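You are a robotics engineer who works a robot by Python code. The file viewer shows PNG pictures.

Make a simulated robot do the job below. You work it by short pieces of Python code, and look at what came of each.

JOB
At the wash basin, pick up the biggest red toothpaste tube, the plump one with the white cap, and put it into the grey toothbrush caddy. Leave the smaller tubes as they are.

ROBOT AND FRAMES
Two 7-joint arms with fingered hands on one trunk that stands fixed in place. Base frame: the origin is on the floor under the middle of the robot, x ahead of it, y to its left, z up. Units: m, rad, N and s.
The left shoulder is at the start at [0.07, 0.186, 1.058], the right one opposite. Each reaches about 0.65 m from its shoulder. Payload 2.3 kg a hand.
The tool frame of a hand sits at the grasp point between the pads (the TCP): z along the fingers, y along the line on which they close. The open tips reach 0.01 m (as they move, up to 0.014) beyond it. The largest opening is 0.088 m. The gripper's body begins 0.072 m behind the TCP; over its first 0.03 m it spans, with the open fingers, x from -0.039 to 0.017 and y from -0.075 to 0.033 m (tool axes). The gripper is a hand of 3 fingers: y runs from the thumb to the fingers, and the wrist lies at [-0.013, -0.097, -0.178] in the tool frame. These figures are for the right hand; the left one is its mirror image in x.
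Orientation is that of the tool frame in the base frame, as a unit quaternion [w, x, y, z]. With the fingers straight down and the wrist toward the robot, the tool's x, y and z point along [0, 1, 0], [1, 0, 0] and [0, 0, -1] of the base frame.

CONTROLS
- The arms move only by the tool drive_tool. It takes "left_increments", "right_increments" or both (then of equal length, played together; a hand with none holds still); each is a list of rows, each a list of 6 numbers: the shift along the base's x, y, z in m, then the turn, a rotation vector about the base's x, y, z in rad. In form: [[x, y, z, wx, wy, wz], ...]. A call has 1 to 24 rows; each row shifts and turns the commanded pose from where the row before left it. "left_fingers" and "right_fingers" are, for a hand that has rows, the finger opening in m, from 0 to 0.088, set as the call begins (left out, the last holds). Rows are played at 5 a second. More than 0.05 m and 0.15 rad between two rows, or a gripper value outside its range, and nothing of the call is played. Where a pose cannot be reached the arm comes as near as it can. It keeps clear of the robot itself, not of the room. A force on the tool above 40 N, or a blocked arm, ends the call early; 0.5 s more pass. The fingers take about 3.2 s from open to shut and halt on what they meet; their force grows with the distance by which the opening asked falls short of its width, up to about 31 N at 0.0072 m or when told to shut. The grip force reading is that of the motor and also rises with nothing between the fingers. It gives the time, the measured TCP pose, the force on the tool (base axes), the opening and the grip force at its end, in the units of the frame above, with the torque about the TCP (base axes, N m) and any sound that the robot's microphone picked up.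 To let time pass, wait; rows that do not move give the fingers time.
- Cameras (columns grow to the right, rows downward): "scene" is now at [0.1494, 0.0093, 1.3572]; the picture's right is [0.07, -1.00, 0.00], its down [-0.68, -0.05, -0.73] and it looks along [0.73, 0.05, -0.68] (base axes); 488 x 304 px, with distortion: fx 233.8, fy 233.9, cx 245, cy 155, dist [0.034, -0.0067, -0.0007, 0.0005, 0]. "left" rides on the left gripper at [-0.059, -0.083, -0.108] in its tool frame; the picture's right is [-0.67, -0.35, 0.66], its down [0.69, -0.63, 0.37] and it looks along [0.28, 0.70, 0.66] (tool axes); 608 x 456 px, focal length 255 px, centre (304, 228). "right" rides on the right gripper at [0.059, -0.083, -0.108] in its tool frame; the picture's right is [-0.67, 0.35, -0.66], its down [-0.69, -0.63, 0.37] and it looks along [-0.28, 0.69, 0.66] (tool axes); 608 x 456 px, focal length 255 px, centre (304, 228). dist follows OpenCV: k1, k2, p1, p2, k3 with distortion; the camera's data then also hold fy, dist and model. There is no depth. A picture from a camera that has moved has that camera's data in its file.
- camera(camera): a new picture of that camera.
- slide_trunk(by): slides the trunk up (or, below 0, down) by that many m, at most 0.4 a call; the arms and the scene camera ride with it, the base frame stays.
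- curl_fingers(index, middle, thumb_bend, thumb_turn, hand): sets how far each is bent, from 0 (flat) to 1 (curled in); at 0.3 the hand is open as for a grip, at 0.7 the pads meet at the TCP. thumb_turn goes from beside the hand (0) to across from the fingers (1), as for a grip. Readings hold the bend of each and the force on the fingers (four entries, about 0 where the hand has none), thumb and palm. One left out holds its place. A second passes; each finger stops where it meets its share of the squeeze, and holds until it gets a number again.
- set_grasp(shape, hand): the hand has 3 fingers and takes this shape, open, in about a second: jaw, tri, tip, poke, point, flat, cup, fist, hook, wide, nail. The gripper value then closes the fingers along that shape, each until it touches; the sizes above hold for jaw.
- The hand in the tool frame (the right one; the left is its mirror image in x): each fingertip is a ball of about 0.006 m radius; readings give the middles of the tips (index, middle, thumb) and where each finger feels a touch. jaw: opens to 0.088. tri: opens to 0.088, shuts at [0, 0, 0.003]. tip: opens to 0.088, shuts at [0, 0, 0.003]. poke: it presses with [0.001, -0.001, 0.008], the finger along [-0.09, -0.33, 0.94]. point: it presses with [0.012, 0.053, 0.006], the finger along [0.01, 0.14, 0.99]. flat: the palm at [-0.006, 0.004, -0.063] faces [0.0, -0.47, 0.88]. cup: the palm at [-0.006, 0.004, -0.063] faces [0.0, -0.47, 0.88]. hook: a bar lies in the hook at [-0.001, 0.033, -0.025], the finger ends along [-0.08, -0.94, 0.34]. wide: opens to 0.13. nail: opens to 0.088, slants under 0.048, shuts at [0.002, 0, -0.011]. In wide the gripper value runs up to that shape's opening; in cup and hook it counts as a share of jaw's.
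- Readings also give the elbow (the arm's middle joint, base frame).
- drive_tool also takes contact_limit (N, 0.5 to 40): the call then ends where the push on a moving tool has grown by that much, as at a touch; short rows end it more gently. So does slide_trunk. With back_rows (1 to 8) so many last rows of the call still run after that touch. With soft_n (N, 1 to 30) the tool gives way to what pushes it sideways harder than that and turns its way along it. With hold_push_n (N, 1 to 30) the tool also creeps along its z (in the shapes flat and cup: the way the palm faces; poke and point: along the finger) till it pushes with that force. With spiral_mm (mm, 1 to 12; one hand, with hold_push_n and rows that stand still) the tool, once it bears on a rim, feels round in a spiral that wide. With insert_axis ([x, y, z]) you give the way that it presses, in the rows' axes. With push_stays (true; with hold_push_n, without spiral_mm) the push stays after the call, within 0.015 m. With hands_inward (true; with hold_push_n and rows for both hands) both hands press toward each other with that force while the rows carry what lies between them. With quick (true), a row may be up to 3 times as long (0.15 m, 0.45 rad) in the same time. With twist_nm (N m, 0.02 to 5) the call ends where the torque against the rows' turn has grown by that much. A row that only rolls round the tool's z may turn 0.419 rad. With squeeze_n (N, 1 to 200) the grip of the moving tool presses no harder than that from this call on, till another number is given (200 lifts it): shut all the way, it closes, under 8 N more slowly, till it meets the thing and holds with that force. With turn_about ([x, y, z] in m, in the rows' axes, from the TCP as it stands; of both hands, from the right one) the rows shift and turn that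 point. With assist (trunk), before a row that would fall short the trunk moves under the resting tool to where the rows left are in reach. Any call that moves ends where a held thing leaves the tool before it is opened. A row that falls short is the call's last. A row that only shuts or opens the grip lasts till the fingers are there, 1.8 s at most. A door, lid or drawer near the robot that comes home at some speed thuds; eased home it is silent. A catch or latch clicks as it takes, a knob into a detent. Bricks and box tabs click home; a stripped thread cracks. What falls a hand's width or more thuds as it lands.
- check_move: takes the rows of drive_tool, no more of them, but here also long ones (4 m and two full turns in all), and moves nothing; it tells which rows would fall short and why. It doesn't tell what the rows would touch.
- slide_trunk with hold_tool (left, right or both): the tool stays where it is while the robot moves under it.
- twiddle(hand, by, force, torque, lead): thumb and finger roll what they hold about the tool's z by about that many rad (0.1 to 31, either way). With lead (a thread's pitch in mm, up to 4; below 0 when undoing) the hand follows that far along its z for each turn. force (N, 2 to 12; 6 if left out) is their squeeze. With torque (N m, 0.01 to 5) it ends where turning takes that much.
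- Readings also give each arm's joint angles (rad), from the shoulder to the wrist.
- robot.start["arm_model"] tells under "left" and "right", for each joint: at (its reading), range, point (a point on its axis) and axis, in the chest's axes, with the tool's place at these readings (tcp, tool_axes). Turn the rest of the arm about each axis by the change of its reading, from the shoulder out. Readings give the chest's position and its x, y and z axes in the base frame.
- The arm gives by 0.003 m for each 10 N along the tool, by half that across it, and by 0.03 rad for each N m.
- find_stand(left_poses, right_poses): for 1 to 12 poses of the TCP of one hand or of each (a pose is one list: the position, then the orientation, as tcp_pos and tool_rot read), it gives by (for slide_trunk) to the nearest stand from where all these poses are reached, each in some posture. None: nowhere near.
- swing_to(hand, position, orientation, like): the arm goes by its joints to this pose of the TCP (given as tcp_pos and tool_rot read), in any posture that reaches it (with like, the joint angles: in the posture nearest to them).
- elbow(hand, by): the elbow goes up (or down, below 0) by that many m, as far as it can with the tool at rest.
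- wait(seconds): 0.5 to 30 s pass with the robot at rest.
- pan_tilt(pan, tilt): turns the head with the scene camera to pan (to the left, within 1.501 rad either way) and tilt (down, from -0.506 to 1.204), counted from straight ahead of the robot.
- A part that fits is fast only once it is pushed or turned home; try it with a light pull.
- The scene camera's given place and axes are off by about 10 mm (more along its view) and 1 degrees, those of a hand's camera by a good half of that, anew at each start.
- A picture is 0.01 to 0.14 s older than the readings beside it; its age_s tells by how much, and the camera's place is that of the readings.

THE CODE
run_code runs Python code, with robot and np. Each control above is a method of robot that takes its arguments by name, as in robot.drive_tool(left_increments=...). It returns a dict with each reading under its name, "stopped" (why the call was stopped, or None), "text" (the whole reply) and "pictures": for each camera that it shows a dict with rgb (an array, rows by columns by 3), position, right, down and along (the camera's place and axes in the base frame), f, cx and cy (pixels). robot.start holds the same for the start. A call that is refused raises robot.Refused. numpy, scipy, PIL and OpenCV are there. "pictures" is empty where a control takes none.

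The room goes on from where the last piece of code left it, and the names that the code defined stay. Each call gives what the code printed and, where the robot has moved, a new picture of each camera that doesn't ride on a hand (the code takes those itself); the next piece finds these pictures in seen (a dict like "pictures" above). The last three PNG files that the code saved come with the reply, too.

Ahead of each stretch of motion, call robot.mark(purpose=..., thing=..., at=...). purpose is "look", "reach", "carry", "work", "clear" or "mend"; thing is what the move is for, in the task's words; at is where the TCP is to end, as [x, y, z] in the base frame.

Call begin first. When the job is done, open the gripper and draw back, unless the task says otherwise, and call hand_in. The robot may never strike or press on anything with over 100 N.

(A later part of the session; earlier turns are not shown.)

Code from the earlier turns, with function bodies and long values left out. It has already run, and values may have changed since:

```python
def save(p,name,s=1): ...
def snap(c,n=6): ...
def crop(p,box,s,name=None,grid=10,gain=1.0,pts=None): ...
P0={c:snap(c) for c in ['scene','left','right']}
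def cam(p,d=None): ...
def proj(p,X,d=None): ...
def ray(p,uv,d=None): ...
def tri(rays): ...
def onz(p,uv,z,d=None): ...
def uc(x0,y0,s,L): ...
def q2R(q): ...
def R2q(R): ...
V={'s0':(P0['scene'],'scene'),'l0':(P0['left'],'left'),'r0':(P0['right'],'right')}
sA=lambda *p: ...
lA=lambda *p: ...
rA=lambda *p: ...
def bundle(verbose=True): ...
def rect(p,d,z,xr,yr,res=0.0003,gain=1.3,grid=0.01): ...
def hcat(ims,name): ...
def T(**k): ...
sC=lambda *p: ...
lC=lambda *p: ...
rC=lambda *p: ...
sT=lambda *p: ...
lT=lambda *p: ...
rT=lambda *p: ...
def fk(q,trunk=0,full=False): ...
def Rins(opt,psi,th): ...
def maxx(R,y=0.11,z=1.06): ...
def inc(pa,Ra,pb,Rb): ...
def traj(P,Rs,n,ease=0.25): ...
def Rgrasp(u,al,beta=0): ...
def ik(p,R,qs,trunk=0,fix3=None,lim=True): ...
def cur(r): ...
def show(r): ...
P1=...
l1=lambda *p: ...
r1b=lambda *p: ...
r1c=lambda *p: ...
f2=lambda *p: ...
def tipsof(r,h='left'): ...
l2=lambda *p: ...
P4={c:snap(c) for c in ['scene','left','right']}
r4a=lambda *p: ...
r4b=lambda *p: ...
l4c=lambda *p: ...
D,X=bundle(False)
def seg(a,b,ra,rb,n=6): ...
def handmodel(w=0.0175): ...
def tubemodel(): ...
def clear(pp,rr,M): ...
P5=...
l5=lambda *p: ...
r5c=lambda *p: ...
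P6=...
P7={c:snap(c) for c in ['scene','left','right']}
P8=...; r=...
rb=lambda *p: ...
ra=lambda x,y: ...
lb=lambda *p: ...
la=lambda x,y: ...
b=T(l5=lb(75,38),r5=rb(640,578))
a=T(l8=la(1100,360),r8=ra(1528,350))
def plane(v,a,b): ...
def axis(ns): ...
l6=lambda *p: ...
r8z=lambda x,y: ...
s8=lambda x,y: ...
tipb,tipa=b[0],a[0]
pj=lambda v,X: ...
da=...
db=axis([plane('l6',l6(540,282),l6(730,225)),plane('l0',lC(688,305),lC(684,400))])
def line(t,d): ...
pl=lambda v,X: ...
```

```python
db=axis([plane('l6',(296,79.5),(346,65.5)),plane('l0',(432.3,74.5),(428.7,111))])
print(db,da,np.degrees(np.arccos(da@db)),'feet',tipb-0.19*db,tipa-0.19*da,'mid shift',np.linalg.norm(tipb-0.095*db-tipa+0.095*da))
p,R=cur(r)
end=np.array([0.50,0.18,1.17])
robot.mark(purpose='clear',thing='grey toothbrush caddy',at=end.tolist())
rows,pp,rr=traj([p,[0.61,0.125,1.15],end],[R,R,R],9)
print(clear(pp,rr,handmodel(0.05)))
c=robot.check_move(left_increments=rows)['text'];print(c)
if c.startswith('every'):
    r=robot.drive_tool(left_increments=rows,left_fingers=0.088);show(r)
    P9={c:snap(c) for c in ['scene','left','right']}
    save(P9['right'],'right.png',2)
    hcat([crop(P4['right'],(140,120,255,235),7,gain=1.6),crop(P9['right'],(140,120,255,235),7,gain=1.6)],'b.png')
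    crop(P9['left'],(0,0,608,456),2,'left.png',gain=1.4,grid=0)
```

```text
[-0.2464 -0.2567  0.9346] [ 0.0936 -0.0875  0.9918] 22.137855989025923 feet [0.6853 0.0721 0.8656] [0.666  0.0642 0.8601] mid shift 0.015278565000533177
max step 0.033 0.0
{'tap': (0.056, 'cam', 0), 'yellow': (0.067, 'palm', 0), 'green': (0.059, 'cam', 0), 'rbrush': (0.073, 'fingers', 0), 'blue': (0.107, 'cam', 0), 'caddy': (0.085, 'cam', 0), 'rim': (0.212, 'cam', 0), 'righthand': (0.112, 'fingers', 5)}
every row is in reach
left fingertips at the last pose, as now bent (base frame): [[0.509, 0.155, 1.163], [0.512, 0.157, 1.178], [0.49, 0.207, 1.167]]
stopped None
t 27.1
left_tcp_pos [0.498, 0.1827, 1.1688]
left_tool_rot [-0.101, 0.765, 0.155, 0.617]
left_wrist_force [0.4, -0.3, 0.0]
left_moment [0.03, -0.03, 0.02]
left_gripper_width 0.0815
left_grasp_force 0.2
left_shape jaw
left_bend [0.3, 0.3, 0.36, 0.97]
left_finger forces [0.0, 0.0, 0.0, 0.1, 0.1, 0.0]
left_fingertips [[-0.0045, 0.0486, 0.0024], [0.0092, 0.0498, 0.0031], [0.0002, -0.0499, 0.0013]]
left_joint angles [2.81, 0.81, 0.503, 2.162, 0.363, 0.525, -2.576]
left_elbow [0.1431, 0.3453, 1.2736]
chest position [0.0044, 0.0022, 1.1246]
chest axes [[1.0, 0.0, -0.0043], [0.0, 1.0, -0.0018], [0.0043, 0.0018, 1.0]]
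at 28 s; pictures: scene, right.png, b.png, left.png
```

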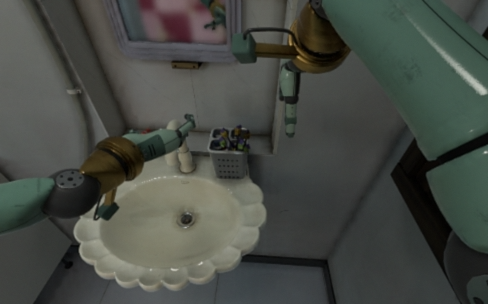

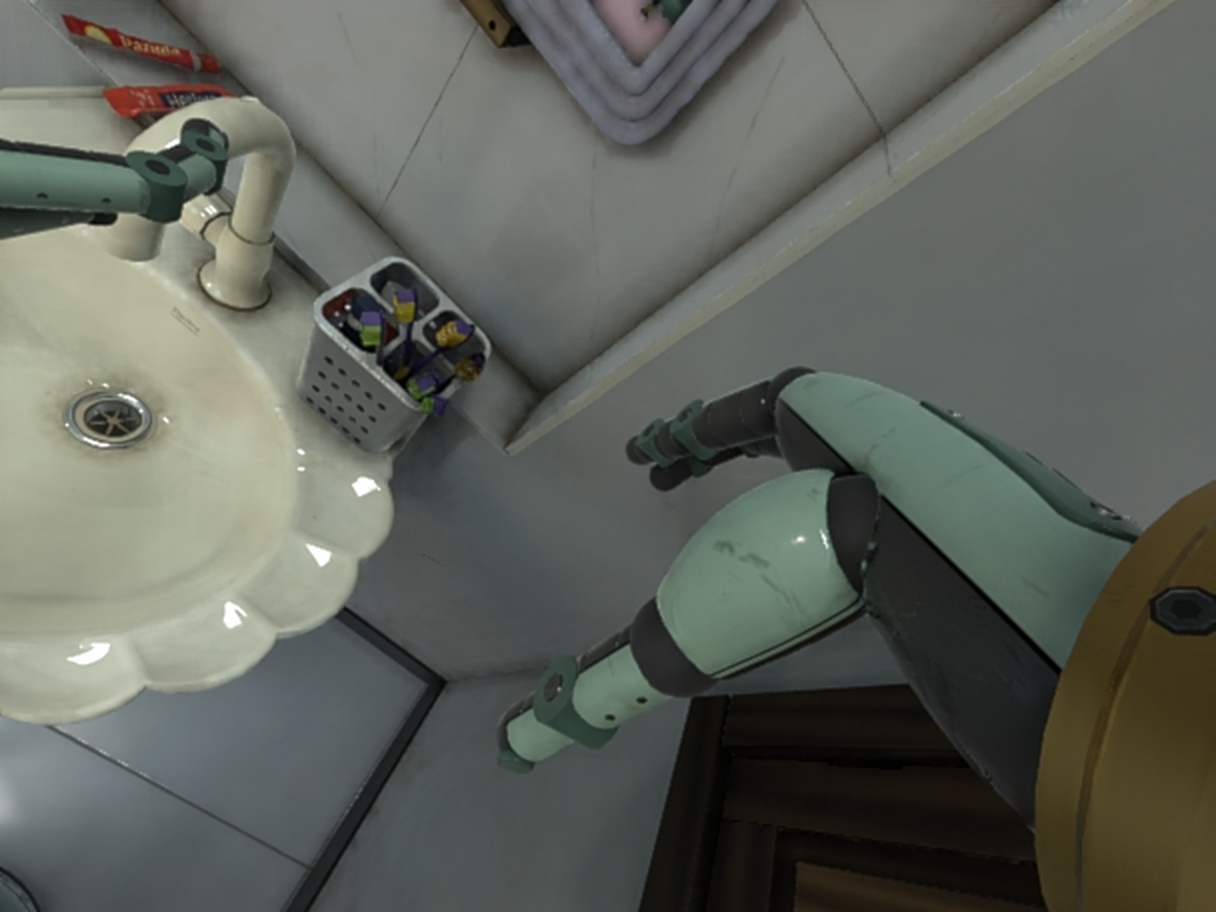

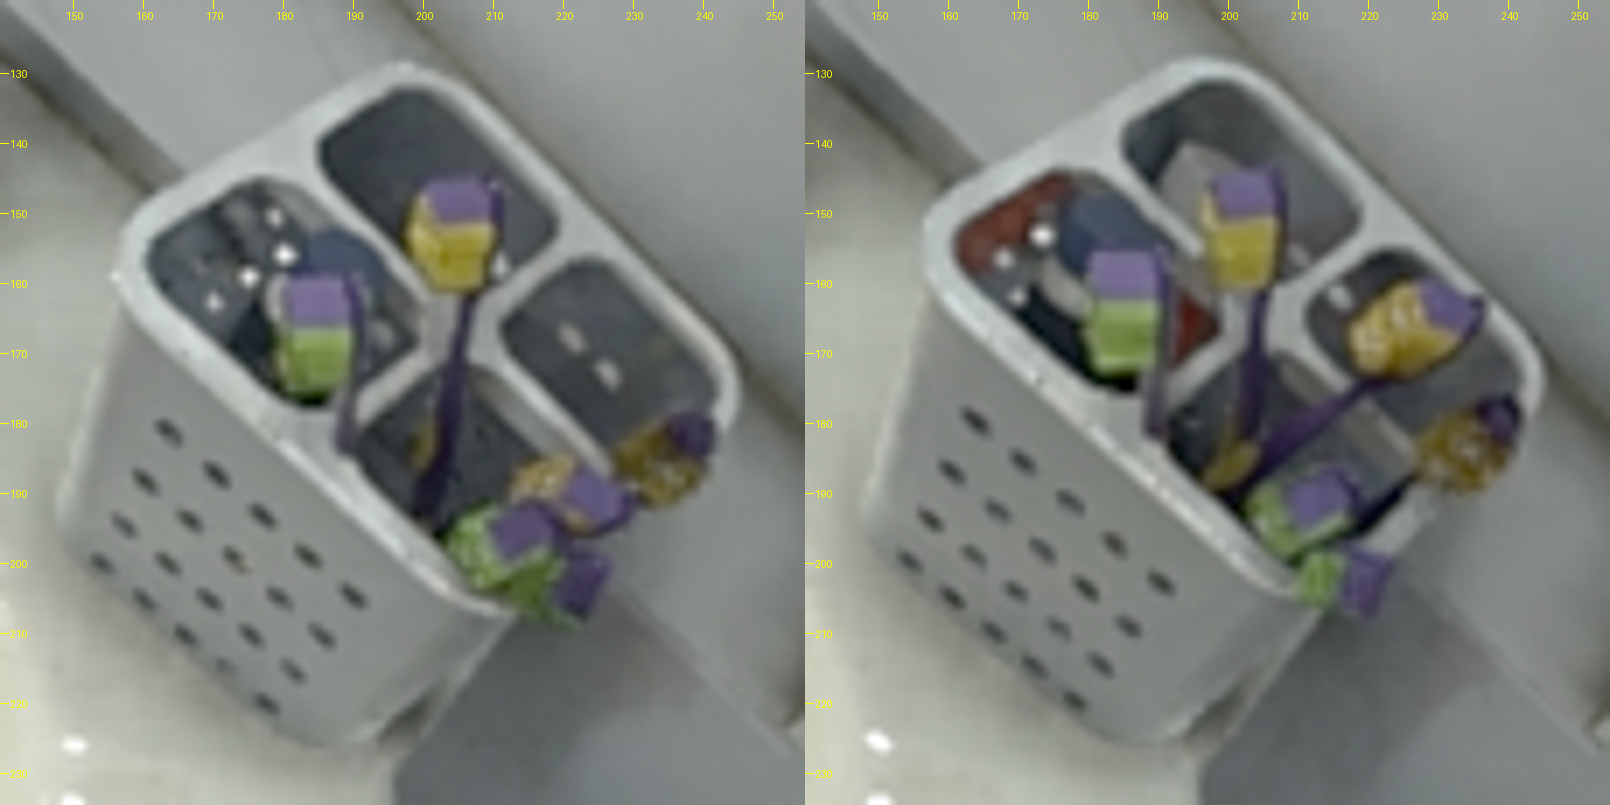

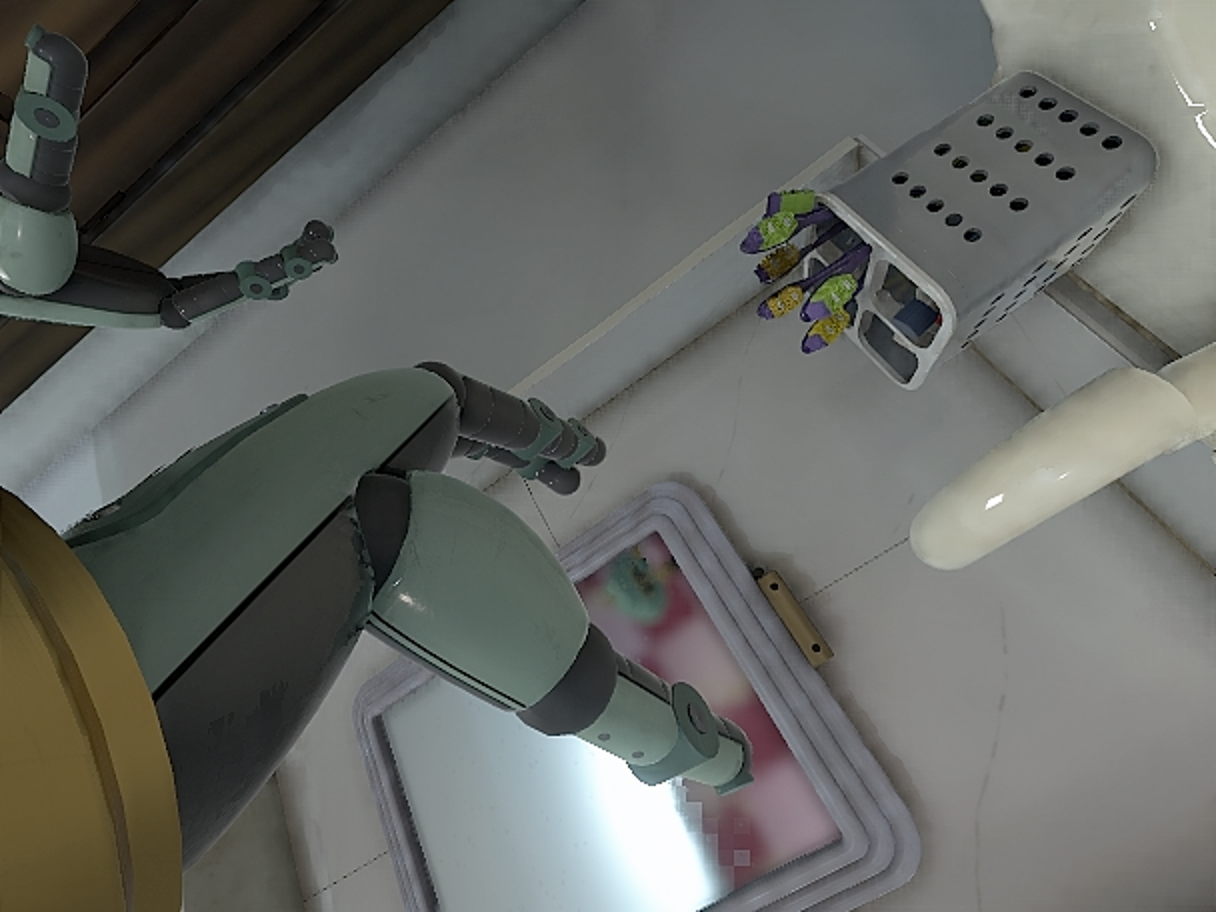

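Request:
hand_in()

```text
Handed in.
```

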